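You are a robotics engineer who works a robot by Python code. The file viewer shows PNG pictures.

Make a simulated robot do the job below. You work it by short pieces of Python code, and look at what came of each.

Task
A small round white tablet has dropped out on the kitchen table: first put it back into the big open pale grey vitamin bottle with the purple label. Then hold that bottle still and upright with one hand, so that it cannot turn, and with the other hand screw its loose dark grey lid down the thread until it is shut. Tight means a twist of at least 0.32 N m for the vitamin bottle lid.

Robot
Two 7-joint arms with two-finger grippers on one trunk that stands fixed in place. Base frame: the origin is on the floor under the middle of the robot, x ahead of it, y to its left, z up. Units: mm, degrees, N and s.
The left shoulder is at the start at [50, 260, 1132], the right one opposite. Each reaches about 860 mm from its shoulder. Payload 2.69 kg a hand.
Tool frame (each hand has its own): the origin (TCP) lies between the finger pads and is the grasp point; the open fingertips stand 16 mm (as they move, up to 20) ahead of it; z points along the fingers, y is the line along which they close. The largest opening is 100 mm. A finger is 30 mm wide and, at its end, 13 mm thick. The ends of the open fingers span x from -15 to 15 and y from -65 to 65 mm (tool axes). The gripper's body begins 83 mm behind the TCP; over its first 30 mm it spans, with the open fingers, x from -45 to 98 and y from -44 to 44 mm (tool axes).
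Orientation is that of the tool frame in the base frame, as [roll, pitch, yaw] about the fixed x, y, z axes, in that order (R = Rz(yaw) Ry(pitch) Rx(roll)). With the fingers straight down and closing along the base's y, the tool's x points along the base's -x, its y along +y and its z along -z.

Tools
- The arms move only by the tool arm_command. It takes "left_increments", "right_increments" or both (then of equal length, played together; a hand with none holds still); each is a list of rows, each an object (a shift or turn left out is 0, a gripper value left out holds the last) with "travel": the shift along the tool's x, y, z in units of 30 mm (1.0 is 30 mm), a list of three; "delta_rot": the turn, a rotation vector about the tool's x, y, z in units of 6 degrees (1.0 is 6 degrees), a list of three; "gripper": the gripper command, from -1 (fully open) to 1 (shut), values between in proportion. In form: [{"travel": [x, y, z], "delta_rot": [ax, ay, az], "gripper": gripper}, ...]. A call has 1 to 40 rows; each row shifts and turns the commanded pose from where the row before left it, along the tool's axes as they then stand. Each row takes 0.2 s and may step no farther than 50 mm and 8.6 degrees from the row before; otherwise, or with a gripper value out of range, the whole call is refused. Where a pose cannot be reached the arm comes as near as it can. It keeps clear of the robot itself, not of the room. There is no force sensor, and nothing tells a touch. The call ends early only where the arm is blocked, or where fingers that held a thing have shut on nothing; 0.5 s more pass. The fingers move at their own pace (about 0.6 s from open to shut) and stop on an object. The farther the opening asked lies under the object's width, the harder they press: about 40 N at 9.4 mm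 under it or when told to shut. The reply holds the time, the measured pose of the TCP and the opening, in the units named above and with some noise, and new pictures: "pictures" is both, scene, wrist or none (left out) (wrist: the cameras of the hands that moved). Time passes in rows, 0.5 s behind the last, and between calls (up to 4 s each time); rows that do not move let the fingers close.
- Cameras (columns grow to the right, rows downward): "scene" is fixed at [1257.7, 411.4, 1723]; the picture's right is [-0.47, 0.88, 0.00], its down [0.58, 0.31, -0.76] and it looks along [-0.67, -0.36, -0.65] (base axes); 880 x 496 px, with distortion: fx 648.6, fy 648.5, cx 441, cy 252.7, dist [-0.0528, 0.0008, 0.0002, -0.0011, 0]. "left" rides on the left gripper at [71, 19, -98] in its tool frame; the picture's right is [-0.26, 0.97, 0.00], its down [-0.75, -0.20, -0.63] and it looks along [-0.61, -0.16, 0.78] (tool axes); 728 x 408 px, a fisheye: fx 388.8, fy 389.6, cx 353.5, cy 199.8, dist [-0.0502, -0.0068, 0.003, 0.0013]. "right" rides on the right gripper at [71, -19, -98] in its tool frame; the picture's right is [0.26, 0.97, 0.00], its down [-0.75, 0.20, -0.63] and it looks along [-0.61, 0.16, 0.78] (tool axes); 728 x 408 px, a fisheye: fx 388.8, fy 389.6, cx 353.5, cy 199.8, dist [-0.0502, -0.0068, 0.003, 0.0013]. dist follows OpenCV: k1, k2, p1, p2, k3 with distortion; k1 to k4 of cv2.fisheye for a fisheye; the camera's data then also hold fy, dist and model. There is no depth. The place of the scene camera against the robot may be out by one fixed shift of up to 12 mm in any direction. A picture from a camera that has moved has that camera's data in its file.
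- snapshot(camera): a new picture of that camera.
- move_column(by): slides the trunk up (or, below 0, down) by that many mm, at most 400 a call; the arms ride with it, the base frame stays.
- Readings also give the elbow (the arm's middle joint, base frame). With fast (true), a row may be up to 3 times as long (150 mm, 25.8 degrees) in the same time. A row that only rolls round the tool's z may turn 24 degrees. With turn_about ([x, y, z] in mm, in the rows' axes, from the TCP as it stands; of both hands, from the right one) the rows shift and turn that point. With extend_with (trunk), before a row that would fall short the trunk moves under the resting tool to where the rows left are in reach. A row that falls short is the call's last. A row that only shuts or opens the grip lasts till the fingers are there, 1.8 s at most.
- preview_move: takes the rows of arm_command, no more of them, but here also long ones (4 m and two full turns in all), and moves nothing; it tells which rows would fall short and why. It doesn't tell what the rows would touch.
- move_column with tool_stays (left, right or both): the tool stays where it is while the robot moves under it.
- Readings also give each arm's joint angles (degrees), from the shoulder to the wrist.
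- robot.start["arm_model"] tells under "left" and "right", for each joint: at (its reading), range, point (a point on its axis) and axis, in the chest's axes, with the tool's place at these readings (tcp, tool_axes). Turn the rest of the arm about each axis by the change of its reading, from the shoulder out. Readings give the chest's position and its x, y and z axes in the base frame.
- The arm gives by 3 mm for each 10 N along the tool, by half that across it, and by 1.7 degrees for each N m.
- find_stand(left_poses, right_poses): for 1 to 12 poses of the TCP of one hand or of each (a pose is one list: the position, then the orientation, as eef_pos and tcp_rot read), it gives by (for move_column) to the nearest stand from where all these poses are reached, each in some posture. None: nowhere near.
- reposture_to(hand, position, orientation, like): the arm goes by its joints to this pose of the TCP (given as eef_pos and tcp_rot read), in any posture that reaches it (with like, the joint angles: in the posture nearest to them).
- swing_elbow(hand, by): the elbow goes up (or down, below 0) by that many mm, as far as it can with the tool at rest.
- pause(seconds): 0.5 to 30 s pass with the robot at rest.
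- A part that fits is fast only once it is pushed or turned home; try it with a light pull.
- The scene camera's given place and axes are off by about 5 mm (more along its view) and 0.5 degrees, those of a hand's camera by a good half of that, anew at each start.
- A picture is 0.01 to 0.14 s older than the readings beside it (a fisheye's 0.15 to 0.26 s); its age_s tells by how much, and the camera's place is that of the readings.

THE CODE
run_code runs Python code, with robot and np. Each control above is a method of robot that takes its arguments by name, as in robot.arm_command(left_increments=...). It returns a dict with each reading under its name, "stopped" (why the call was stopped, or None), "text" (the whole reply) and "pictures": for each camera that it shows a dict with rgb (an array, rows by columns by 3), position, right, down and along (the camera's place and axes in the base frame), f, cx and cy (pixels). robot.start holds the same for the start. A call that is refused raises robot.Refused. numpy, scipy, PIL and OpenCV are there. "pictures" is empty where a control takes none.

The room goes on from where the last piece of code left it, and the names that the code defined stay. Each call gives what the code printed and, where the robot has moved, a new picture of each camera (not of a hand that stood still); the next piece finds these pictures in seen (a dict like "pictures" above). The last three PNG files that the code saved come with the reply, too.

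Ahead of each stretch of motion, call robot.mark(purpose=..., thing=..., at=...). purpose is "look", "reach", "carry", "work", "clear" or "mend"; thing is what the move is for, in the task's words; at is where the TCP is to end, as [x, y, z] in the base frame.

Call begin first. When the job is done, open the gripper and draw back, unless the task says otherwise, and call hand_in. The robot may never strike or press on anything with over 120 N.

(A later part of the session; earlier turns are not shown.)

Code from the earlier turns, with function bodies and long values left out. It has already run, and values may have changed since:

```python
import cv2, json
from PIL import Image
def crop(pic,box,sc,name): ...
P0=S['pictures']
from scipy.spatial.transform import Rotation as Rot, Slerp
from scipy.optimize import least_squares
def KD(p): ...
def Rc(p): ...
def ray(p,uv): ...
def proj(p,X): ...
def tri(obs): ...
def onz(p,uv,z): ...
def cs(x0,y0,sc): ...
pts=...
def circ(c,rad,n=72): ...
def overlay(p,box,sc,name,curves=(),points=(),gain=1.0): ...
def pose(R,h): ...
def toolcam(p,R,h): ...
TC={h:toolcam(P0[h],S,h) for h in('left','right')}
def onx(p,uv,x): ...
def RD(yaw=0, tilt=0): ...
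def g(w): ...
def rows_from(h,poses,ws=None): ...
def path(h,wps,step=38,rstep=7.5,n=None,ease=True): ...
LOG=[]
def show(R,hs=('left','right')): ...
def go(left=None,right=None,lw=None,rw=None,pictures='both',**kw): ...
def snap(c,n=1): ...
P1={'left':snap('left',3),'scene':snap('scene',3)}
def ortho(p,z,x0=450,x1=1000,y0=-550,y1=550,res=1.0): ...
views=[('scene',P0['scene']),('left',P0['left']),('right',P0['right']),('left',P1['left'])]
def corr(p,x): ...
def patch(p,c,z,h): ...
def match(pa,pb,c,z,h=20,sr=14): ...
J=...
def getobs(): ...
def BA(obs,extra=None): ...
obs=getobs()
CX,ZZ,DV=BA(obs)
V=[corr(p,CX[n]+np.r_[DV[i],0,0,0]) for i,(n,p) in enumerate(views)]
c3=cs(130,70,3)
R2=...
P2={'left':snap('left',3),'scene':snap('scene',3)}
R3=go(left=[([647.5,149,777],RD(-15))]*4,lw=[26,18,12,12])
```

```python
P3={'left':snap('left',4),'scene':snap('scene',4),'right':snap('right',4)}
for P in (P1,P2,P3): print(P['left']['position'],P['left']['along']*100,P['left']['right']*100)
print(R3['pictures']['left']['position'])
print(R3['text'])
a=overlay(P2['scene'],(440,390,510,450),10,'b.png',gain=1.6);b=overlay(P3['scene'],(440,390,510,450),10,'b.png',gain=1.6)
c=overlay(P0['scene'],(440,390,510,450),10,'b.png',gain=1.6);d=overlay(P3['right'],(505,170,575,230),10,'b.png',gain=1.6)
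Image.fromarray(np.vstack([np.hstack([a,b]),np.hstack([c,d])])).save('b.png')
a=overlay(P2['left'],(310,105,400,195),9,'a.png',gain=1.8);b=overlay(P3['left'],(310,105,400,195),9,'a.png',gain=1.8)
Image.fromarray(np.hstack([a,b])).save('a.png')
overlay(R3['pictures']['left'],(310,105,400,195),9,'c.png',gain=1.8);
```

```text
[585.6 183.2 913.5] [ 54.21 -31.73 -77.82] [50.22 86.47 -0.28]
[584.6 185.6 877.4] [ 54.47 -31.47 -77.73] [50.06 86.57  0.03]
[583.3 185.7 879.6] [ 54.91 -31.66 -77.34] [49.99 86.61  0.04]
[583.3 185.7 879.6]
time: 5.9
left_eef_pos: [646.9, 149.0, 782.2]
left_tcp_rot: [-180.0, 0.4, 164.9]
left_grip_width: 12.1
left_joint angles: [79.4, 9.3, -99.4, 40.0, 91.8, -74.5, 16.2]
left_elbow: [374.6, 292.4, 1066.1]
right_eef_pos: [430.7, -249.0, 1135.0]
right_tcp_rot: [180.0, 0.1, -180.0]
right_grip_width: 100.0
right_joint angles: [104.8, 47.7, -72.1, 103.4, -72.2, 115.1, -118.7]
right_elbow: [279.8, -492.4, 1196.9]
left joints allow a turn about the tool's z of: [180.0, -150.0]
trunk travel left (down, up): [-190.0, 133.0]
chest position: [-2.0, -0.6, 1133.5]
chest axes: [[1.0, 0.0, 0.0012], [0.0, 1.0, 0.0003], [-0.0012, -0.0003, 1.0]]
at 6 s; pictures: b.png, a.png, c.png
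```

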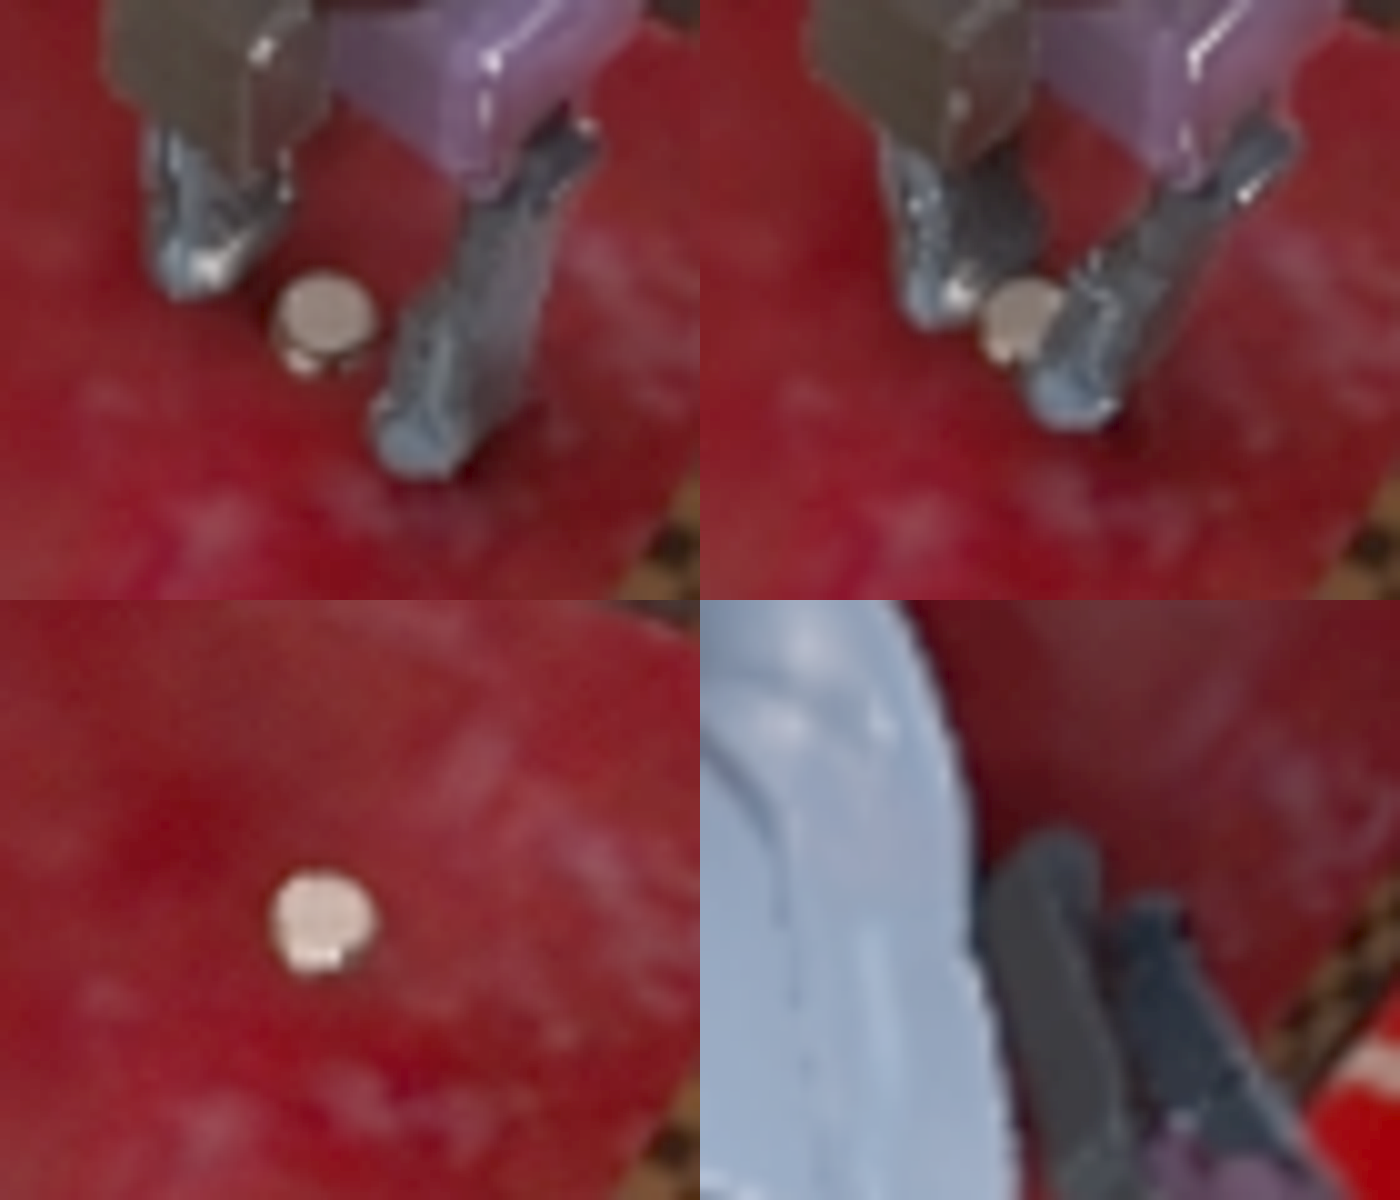

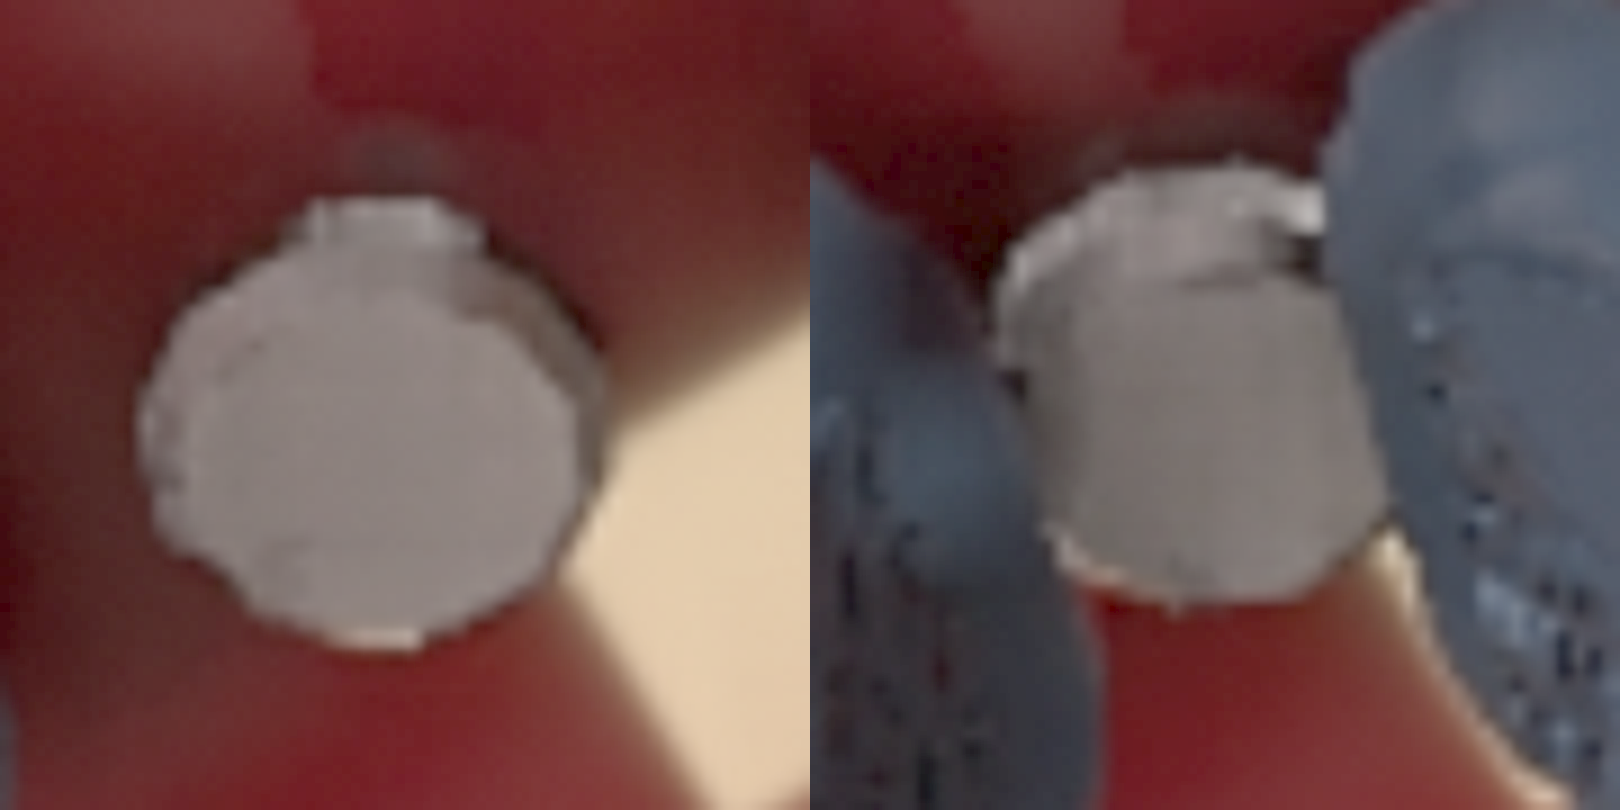

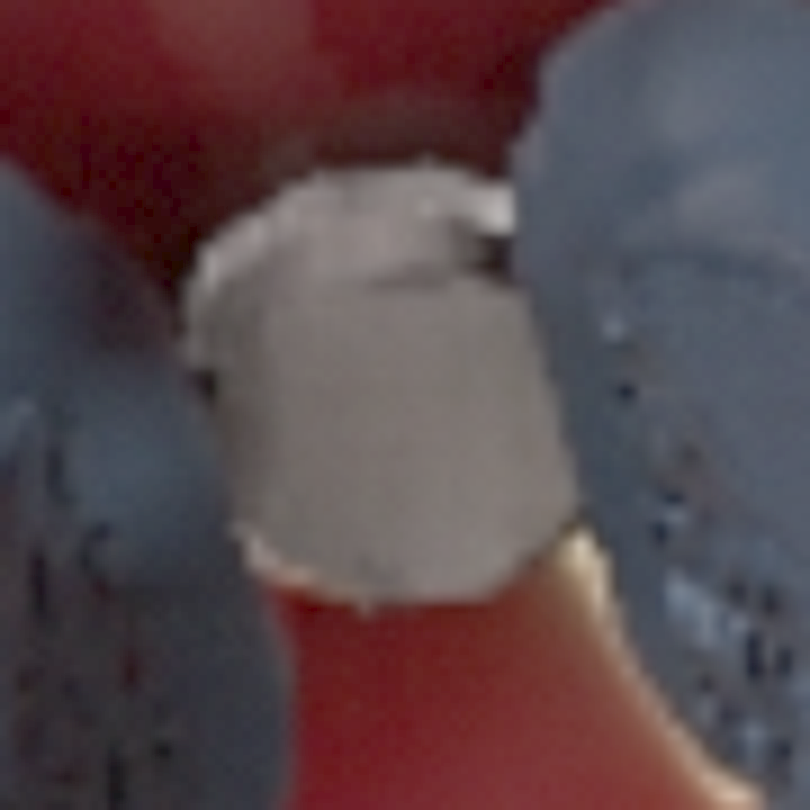

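```python
c5=cs(230,70,5); cb=cs(470,70,7); ca=cs(130,140,7)
TL=corr(TC['left'],CX['left'])
F={'open':dict(Br=cb(323,628),Bf=cb(280,258),Btip=cb(365,69),Ar=ca(466,622),Af=ca(497,258),Atip=ca(430,128)),
'36':dict(Br=c5(1038,522),Bf=c5(925,265),Btip=c5(985,113),Ar=c5(143,715),Af=c5(243,447),Atip=c5(200,297)),
'12':dict(Br=c5(895,578),Bf=c5(752,322),Btip=c5(810,162),Ar=c5(263,711),Af=c5(410,405),Atip=c5(380,262))}
for k,d in F.items():
    print(k,{n:onx(TL,uv,9.6 if 'tip' not in n else 14.3)[1:].round(1).tolist() for n,uv in d.items()})
a=overlay(P3['left'],(255,90,455,280),7,'a.png',gain=2.0)
```

```text
open {'Br': [45.9, -18.0], 'Bf': [54.2, 9.7], 'Btip': [62.4, 18.2], 'Ar': [-44.0, -19.1], 'Af': [-52.8, 10.0], 'Atip': [-57.4, 17.2]}
36 {'Br': [24.9, -17.5], 'Bf': [22.9, 11.0], 'Btip': [29.4, 21.3], 'Ar': [-23.6, -17.9], 'Af': [-21.8, 7.9], 'Atip': [-25.8, 21.8]}
12 {'Br': [17.2, -19.6], 'Bf': [11.7, 8.5], 'Btip': [17.3, 19.4], 'Ar': [-16.2, -19.7], 'Af': [-10.4, 8.0], 'Atip': [-12.1, 19.7]}
at 6 s; pictures: a.png
```

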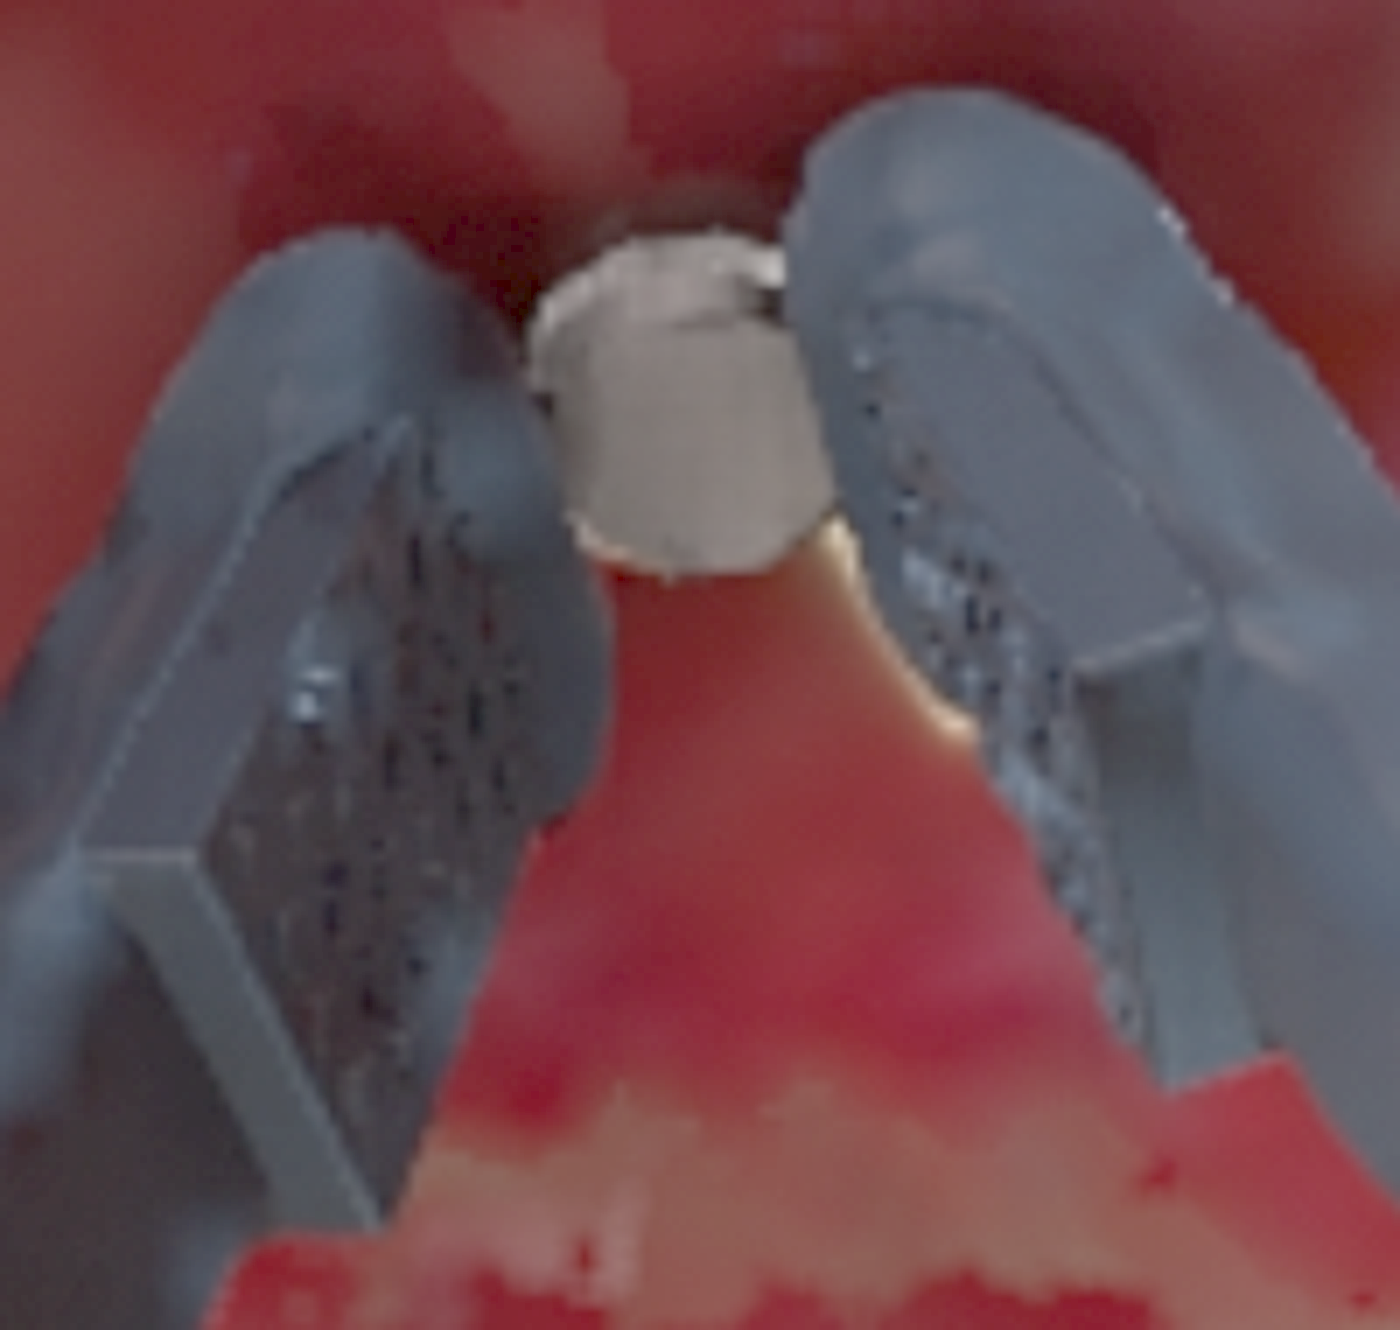

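```python
for R,_ in LOG: print(R['chest position'],R['chest axes'][0])
views+= [('left',P2['left']),('left',P3['left'])]
J+=[(3,np.array([450.+r_,-550.+c_]),1) for c_,r_ in [(775,250),(772,300),(768,340),(500,107),(600,102)]]
obs=getobs(); print(len(obs),[sum(o[1]==i for o in obs) for i in range(len(views))])
CX,ZZ,DV=BA(obs)
V=[corr(p,CX[n]+np.r_[DV[i],0,0,0]) for i,(n,p) in enumerate(views)]
for v in V[3:]: print(v['position'],v['along']*100)
c9=cs(310,105,9); c10=cs(440,390,10)
T2=tri([(V[4],c9(382,462)),(V[0],c10(326,310)),(V[3],cs(310,60,10)(478,458))]); print(T2)
T3=tri([(V[5],c9(410,442)),(V[0],c10(328,314))]); print(T3)
def tabc(T,h=7.5): return [circ(T,7.3,40),circ(T-[0,0,1.5],8.8,40),circ(T-[0,0,h-1.5],8.8,40),circ(T-[0,0,h],7.3,40)]
a=overlay(V[4],(310,105,400,195),9,'a.png',tabc(T2[0]),gain=1.8);b=overlay(V[5],(310,105,400,195),9,'a.png',tabc(T2[0]),gain=1.8)
Image.fromarray(np.hstack([a,b])).save('a.png')
def sil(cam,c,rad):
    d=np.array(c)-cam['position']; d/=np.linalg.norm(d); u=np.cross(d,[0.3,0.5,0.1]); u/=np.linalg.norm(u); v=np.cross(d,u)
    t=np.linspace(0,2*np.pi,50)[:,None]; return np.array(c)+rad*(np.cos(t)*u+np.sin(t)*v)
TL=corr(TC['left'],CX['left']); q=dict(TL); q['rgb']=P3['left']['rgb']
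overlay(q,(255,90,455,280),7,'b.png',[sil(TL,[x,y,11],7) for x in(8,-8) for y in(13,-13)],gain=2.0);
```

```text
[-1.2, -0.3, 1131.7] [1.0, 0.0, -0.0002]
[-1.8, -0.5, 1133.6] [1.0, 0.0, 0.001]
[-2.0, -0.6, 1133.5] [1.0, 0.0, 0.0012]
105 [19, 28, 21, 17, 9, 11]
rms px 0.20987313557959797 z [755.03 756.34] [2.59 2.57]
scene [-2.46  1.83 -0.01 -0.05 -0.21  0.21  0.08  0.76  0.3 ] sd [4.41 4.43 4.72 0.23 0.24 0.18 0.36 1.93 1.87]
left [-0.01  1.02  4.25 -0.14 -0.14  0.13  0.09 -0.26  0.41] sd [1.59 1.83 2.87 0.17 0.21 0.15 0.16 1.25 1.04]
right [ 1.03  0.77 -0.22  0.06 -0.11  0.14 -0.27 -0.97 -0.  ] sd [1.92 1.8  2.21 0.19 0.23 0.17 0.33 1.5  1.24]
[[-0.01  0.01 -0.   -0.   -0.    0.  ]
 [ 0.32 -0.09 -0.08 -0.02 -0.03 -0.04]
 [ 0.04  0.03 -0.01  0.   -0.    0.  ]
 [-0.26  0.17 -0.26  0.04 -0.29  0.36]
 [-0.31 -0.02 -0.01  0.01  0.04  0.01]
 [ 0.26 -0.01  0.82 -0.03  0.07 -0.03]]
[588.43 181.24 911.15] [ 54.46 -31.01 -77.94]
[587.42 183.6  874.73] [ 54.4  -31.22 -77.88]
[586.88 183.92 876.32] [ 54.77 -31.43 -77.53]
(array([647.81, 148.99, 764.65]), [0.5, 0.4, 0.2])
(array([648.39, 149.68, 764.68]), [0.4, 0.4])
at 6 s; pictures: a.png, b.png
```

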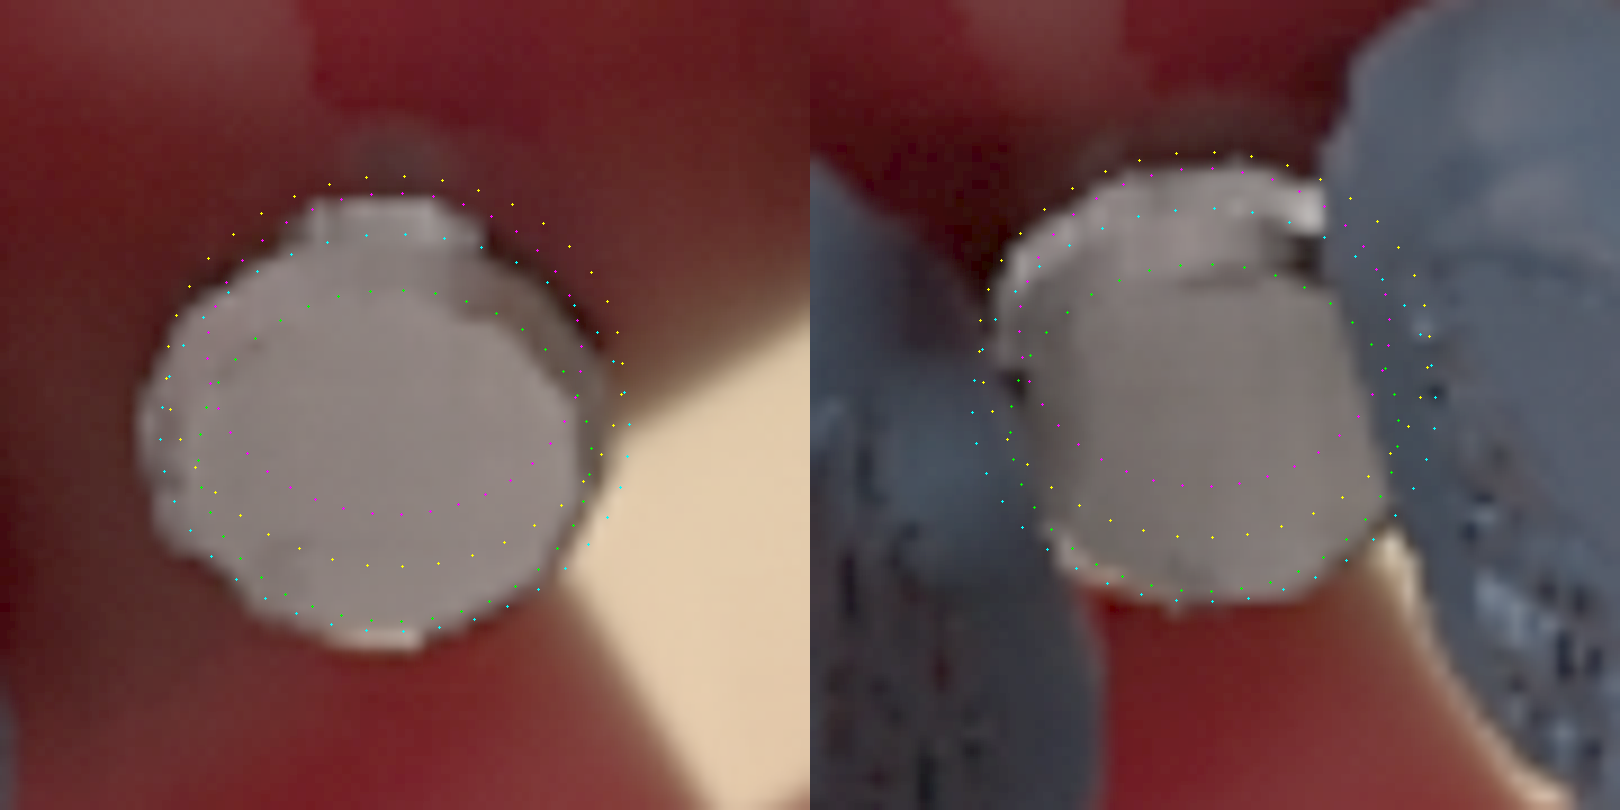

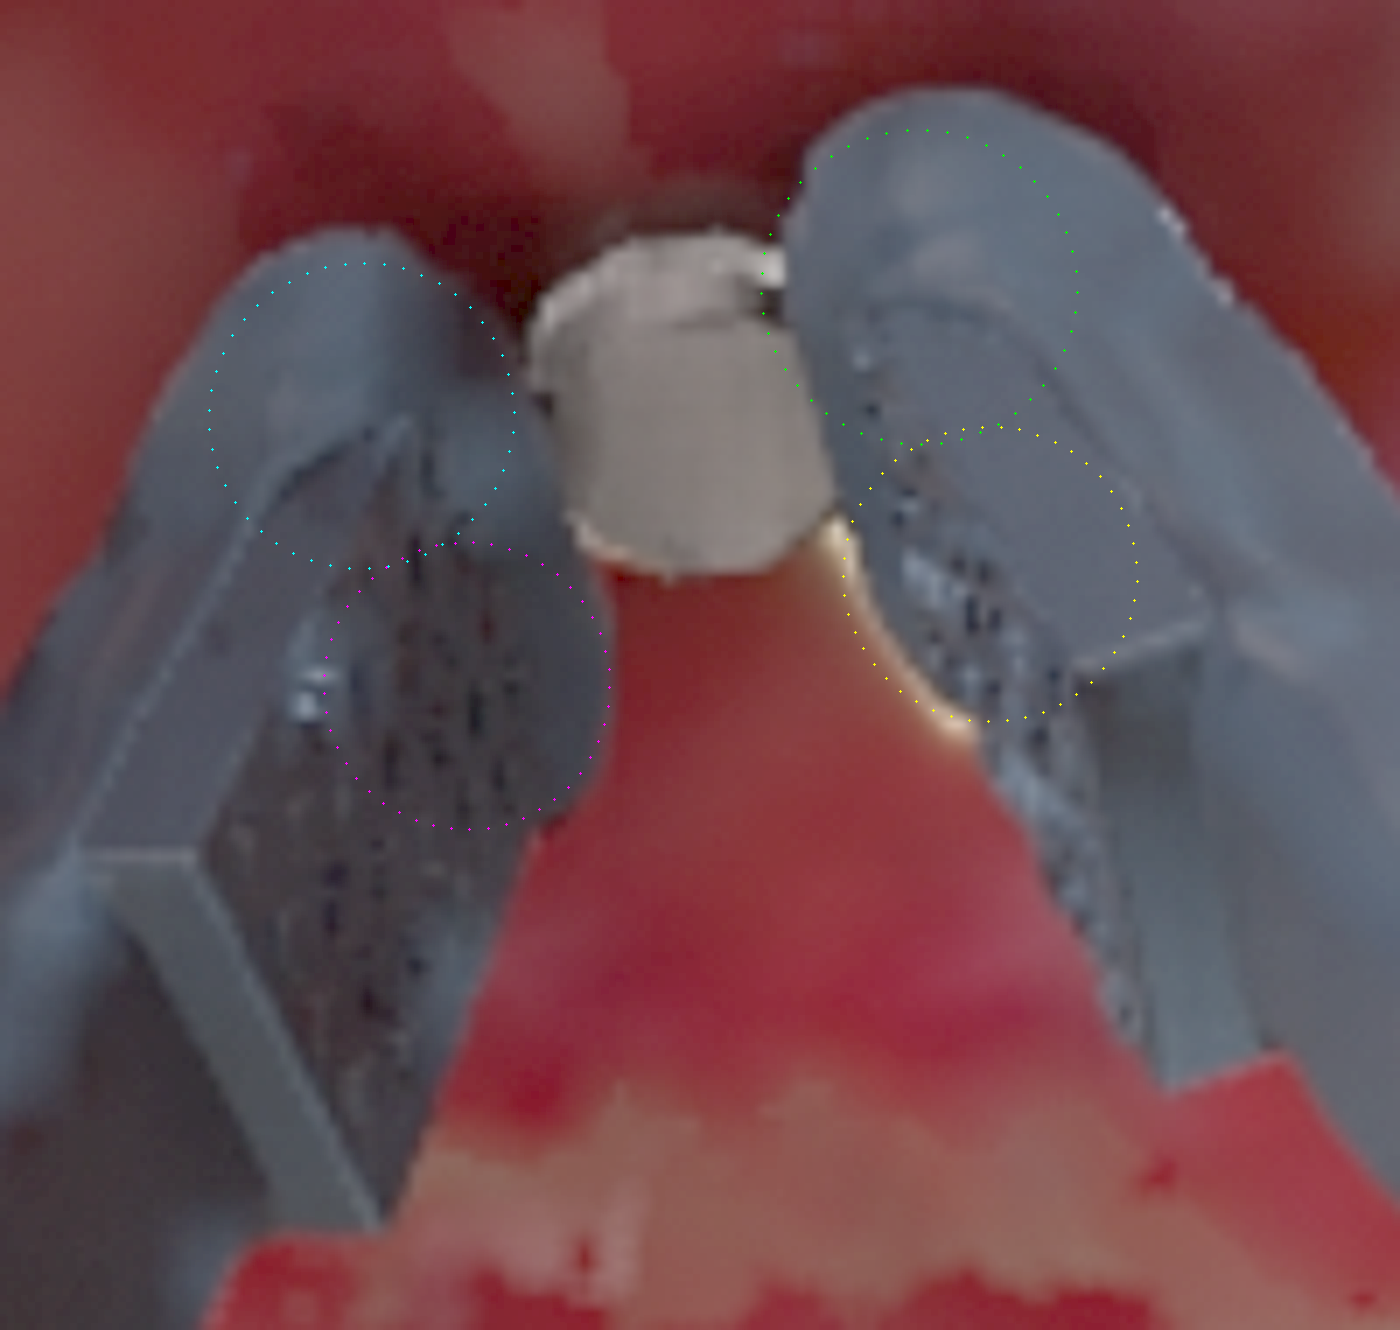

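```python
robot.mark(purpose='mend',thing='white tablet',at=[648,149,774])
R4=go(left=[([647.5,149,778],RD(-15)),([647.7,149,778],RD(-15)),([648,149,776],RD(-15)),([648,149,773],RD(-15))],lw=23)
P4={'left':snap('left',3),'scene':snap('scene',3)}
print(P4['left']['position'],R4['chest axes'])
a=overlay(P2['scene'],(440,390,510,450),10,'b.png',gain=1.6);b=overlay(P4['scene'],(440,390,510,450),10,'b.png',gain=1.6)
Image.fromarray(np.hstack([a,b])).save('b.png')
overlay(P4['left'],(255,90,455,280),7,'a.png',gain=2.0);
```

```text
left pos [647.  150.2 780. ] err [-1.   1.2  7. ] roterr(base) [ 0.07 -0.12 -0.2 ] w 22.7 j [79.0, 8.5, -99.3, 38.5, 91.6, -74.8, 15.5] elbow [374.3, 286.8, 1066.4]
right pos [ 429.4 -248.  1136. ] err [-1.8  0.   1.3] roterr(base) [-0.  -0.1 -0. ] w 100.0 j [104.8, 47.7, -72.1, 103.4, -72.2, 115.1, -118.7] elbow [279.0, -489.2, 1198.6]
t 7.0 chest [-1.4, -0.4, 1132.5] stopped None
[584.3 185.5 877.9] [[1.0, 0.0, 0.0022], [0.0, 1.0, 0.0002], [-0.0022, -0.0002, 1.0]]
at 7 s; pictures: scene, left, b.png, a.png
```

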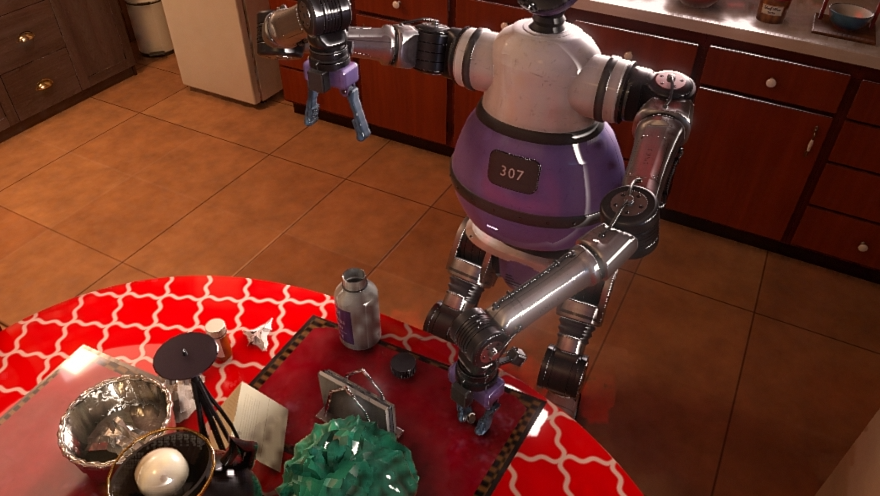

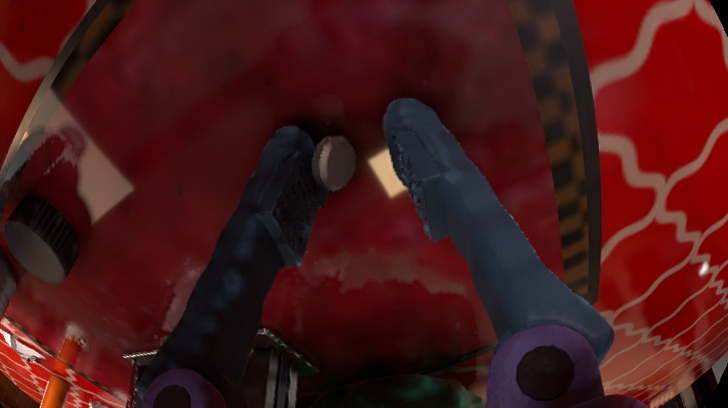

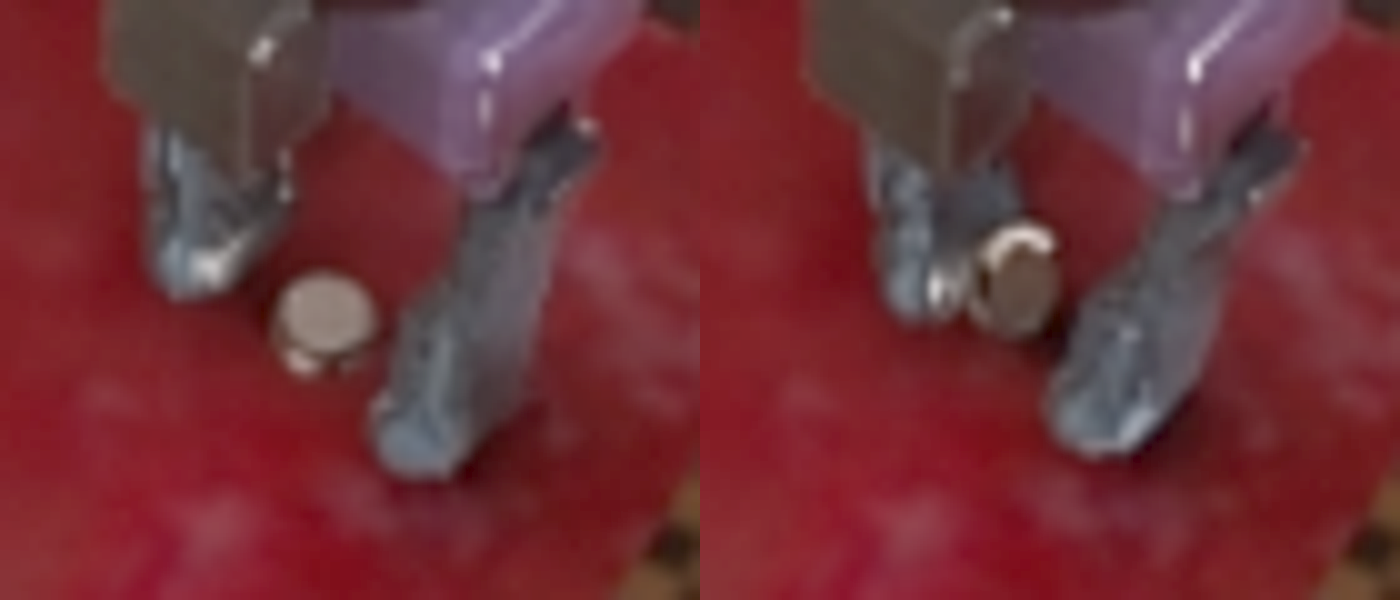

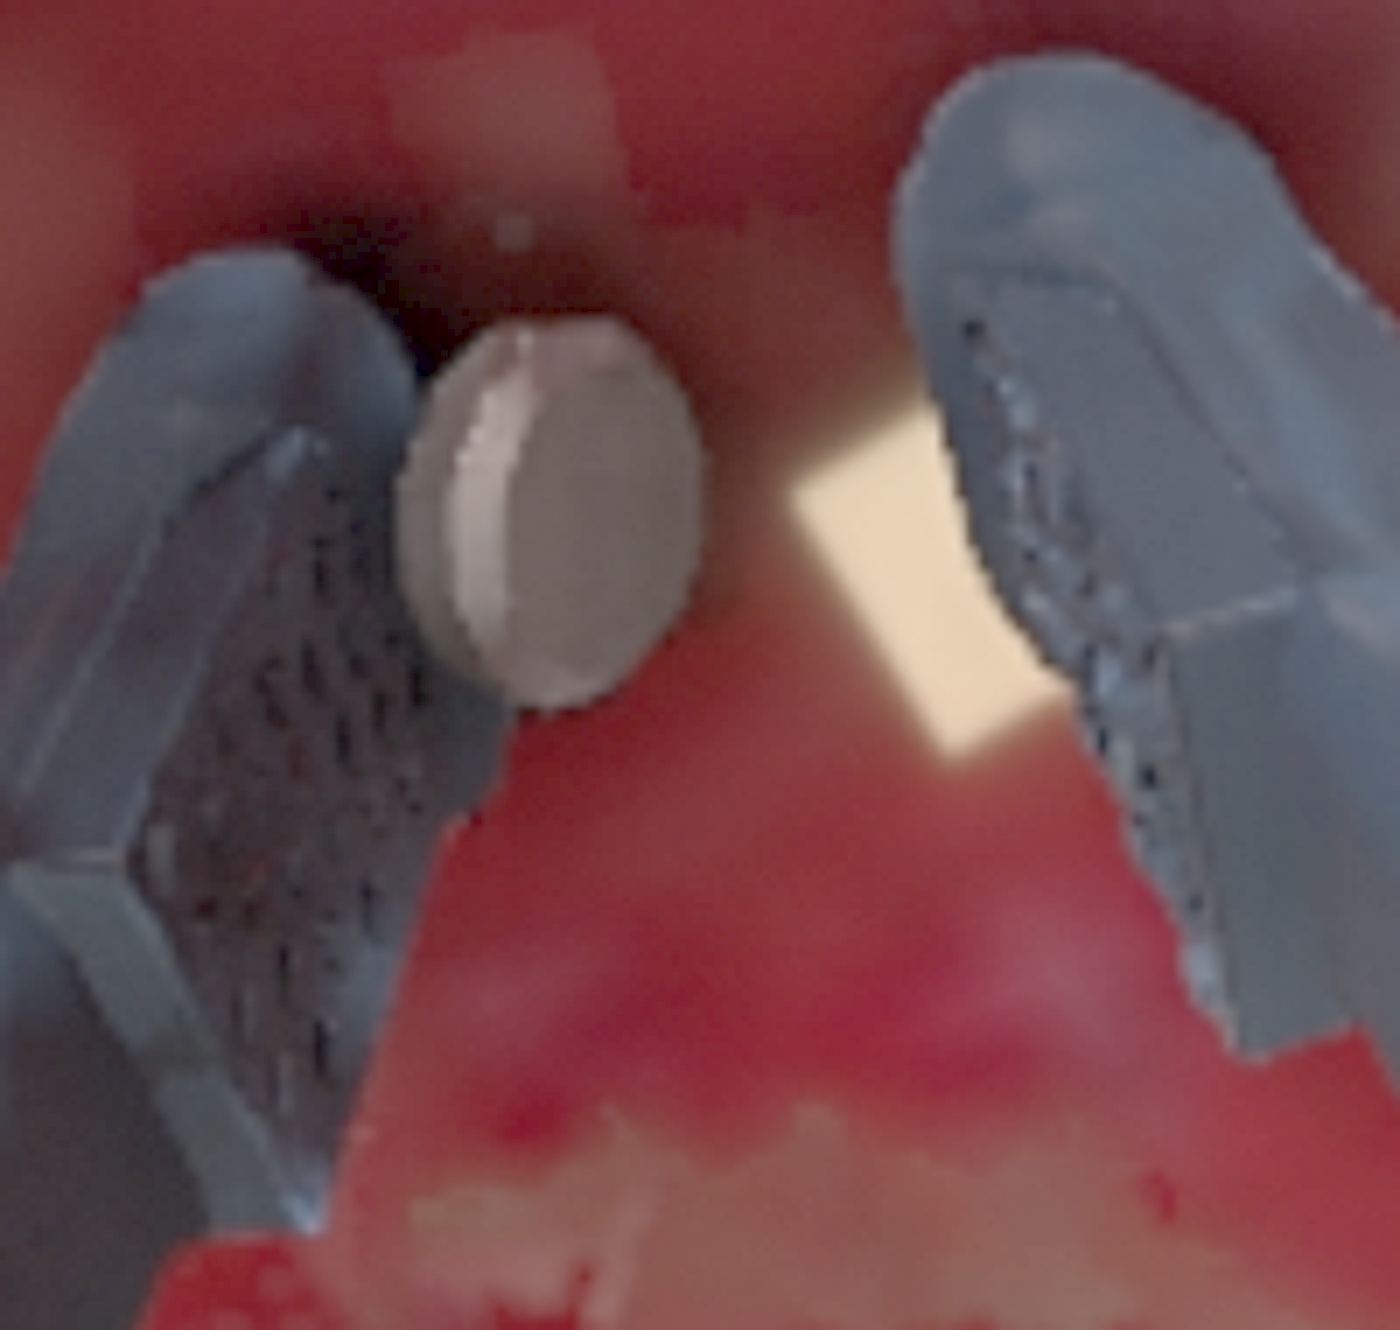

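```python
robot.mark(purpose='reach',thing='white tablet',at=[648,149,779])
R5=go(left=[([648,149,778.5],RD(-15))]+[([648,149,779],RD(-15))]*5,lw=[23,19,15,11,7,2.5])
P5={'left':snap('left',3),'scene':snap('scene',3)}
print(P5['left']['position'],R5['chest axes'])
overlay(P5['scene'],(440,390,510,450),10,'b.png',gain=1.6)
overlay(P5['left'],(255,90,455,280),7,'a.png',gain=2.0);
```

```text
left pos [647.6 150.8 779.4] err [-0.4  1.8  0.4] roterr(base) [-0.   0.  -0.2] w 6.1 j [79.1, 8.7, -99.1, 38.6, 91.6, -75.0, 15.4] elbow [373.8, 289.9, 1069.8]
right pos [ 430.9 -247.9 1135.2] err [-0.3  0.1  0.5] roterr(base) [-0.  0. -0.] w 100.0 j [104.8, 47.6, -72.0, 103.4, -72.2, 115.1, -118.7] elbow [277.6, -490.6, 1196.3]
t 8.9 chest [0.9, -0.1, 1132.1] stopped None
[585.3 187.5 877. ] [[1.0, 0.0, 0.0], [0.0, 1.0, 0.0], [0.0, 0.0, 1.0]]
at 9 s; pictures: scene, left, b.png, a.png
```

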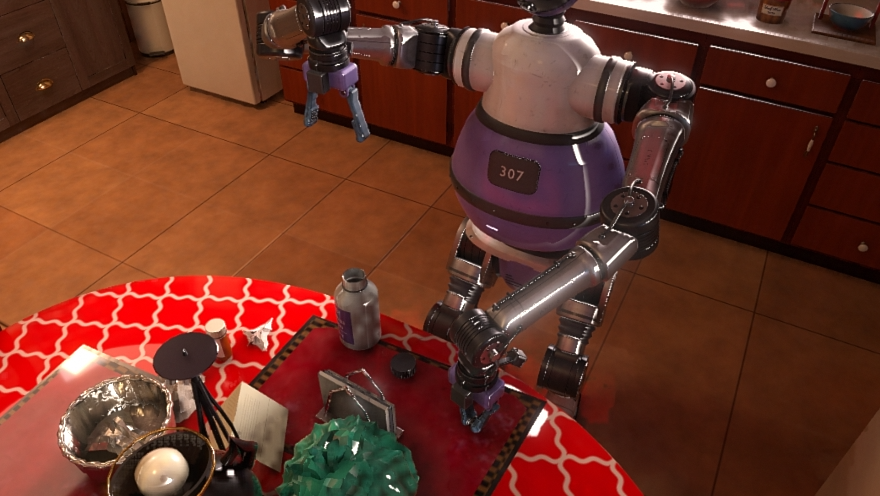

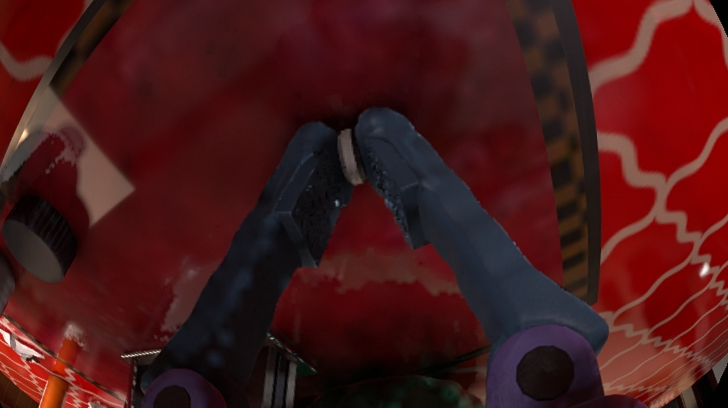

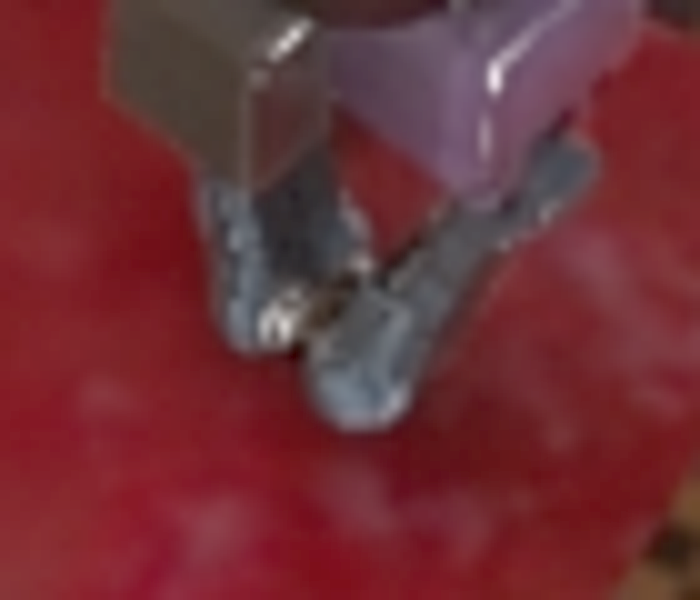

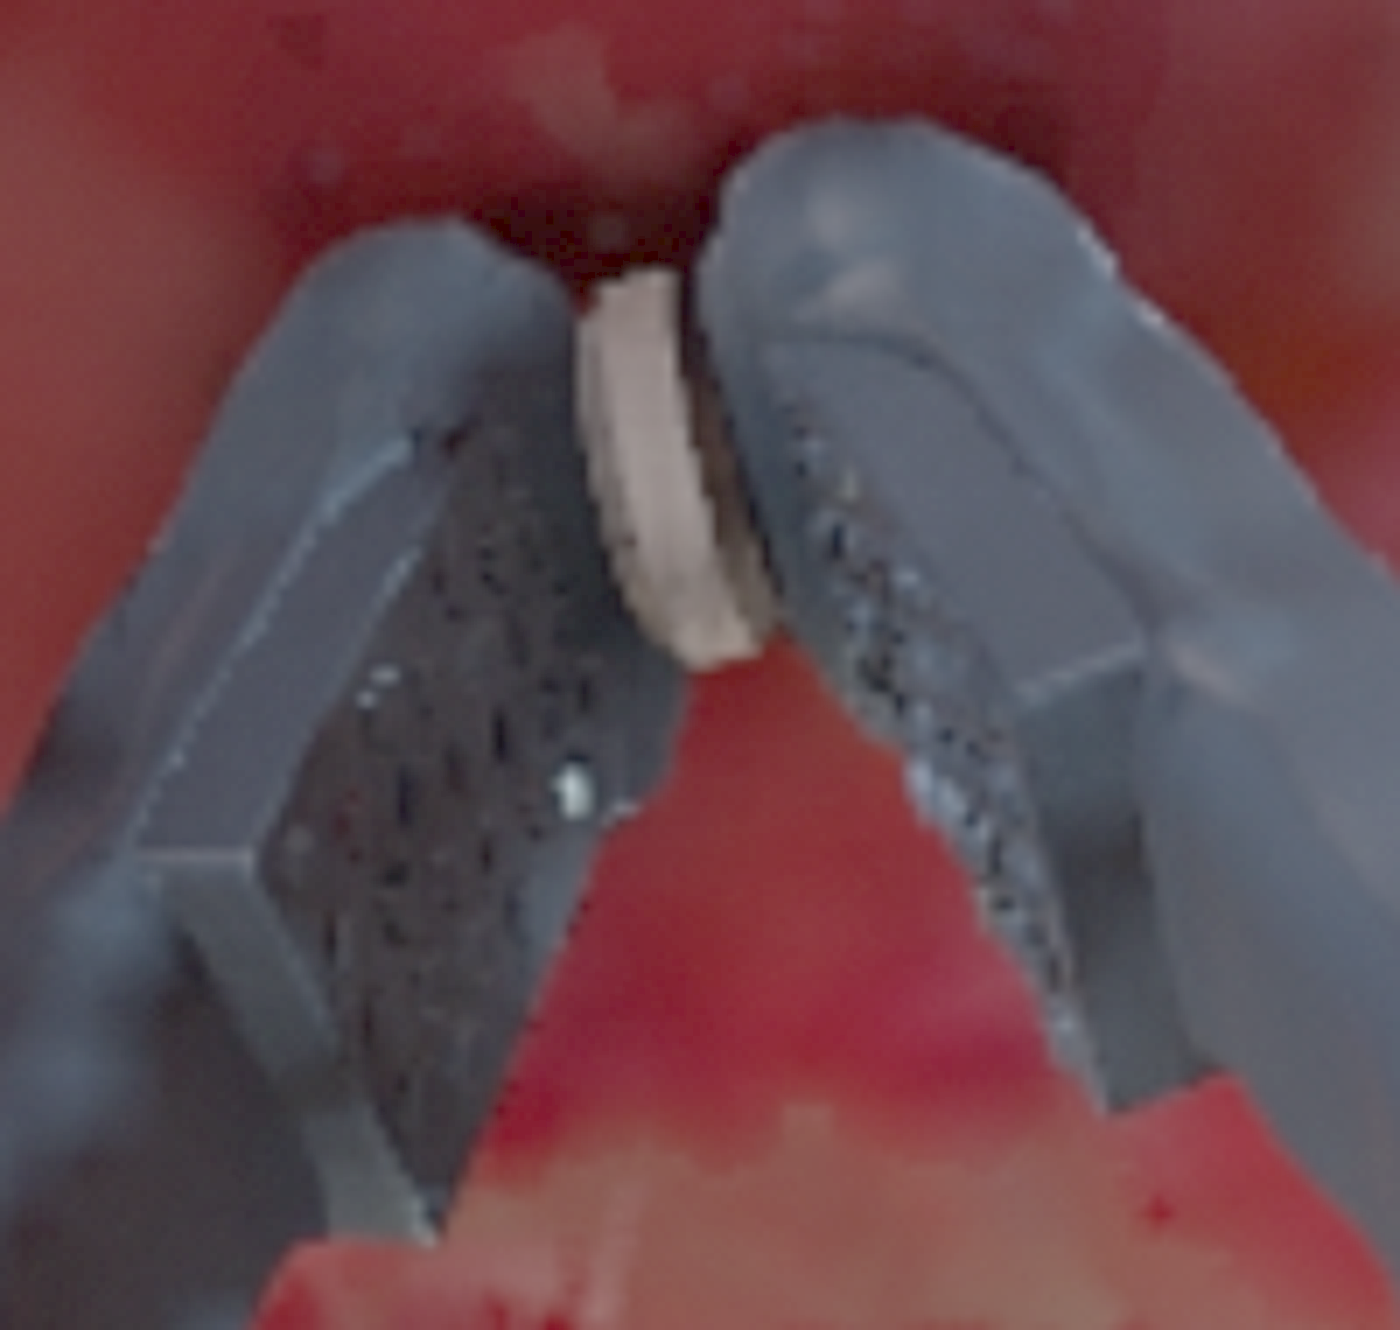

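```python
robot.mark(purpose='carry',thing='white tablet',at=[565.5,-135,947])
R6=go(left=path('left',[([646,143,830],RD(-17,1)),([615,40,950],RD(-26,6)),([585,-70,978],RD(-32,9)),([565.5,-135,965],RD(-35,10))],step=34))
P6={'left':snap('left',3),'scene':snap('scene',3),'right':snap('right',3)}
M=np.array([567,-136,923.])
cv=[circ(M,21),circ(M,19)]
overlay(corr(P6['left'],CX['left']),(230,10,480,230),5,'a.png',cv,gain=1.5)
overlay(corr(P6['scene'],CX['scene']),(310,215,410,315),10,'b.png',cv,gain=1.5)
overlay(corr(P6['right'],CX['right']),(370,130,490,250),8,'c.png',cv,gain=1.5);
```

```text
left pos [ 564.3 -134.1  964.7] err [-1.2  0.9 -0.3] roterr(base) [-0.18  0.25 -0.05] w 6.1 j [95.8, -14.7, -93.1, 46.3, 93.1, -81.5, 26.2] elbow [361.3, 157.1, 1159.1]
right pos [ 430.9 -247.9 1135.2] err [-0.3  0.1  0.5] roterr(base) [-0.  0. -0.] w 100.0 j [104.9, 47.5, -72.0, 103.2, -72.1, 115.3, -118.7] elbow [277.6, -490.6, 1196.3]
t 12.1 chest [-0.2, 0.0, 1130.9] stopped None
at 12 s; pictures: scene, left, a.png, b.png, c.png
```

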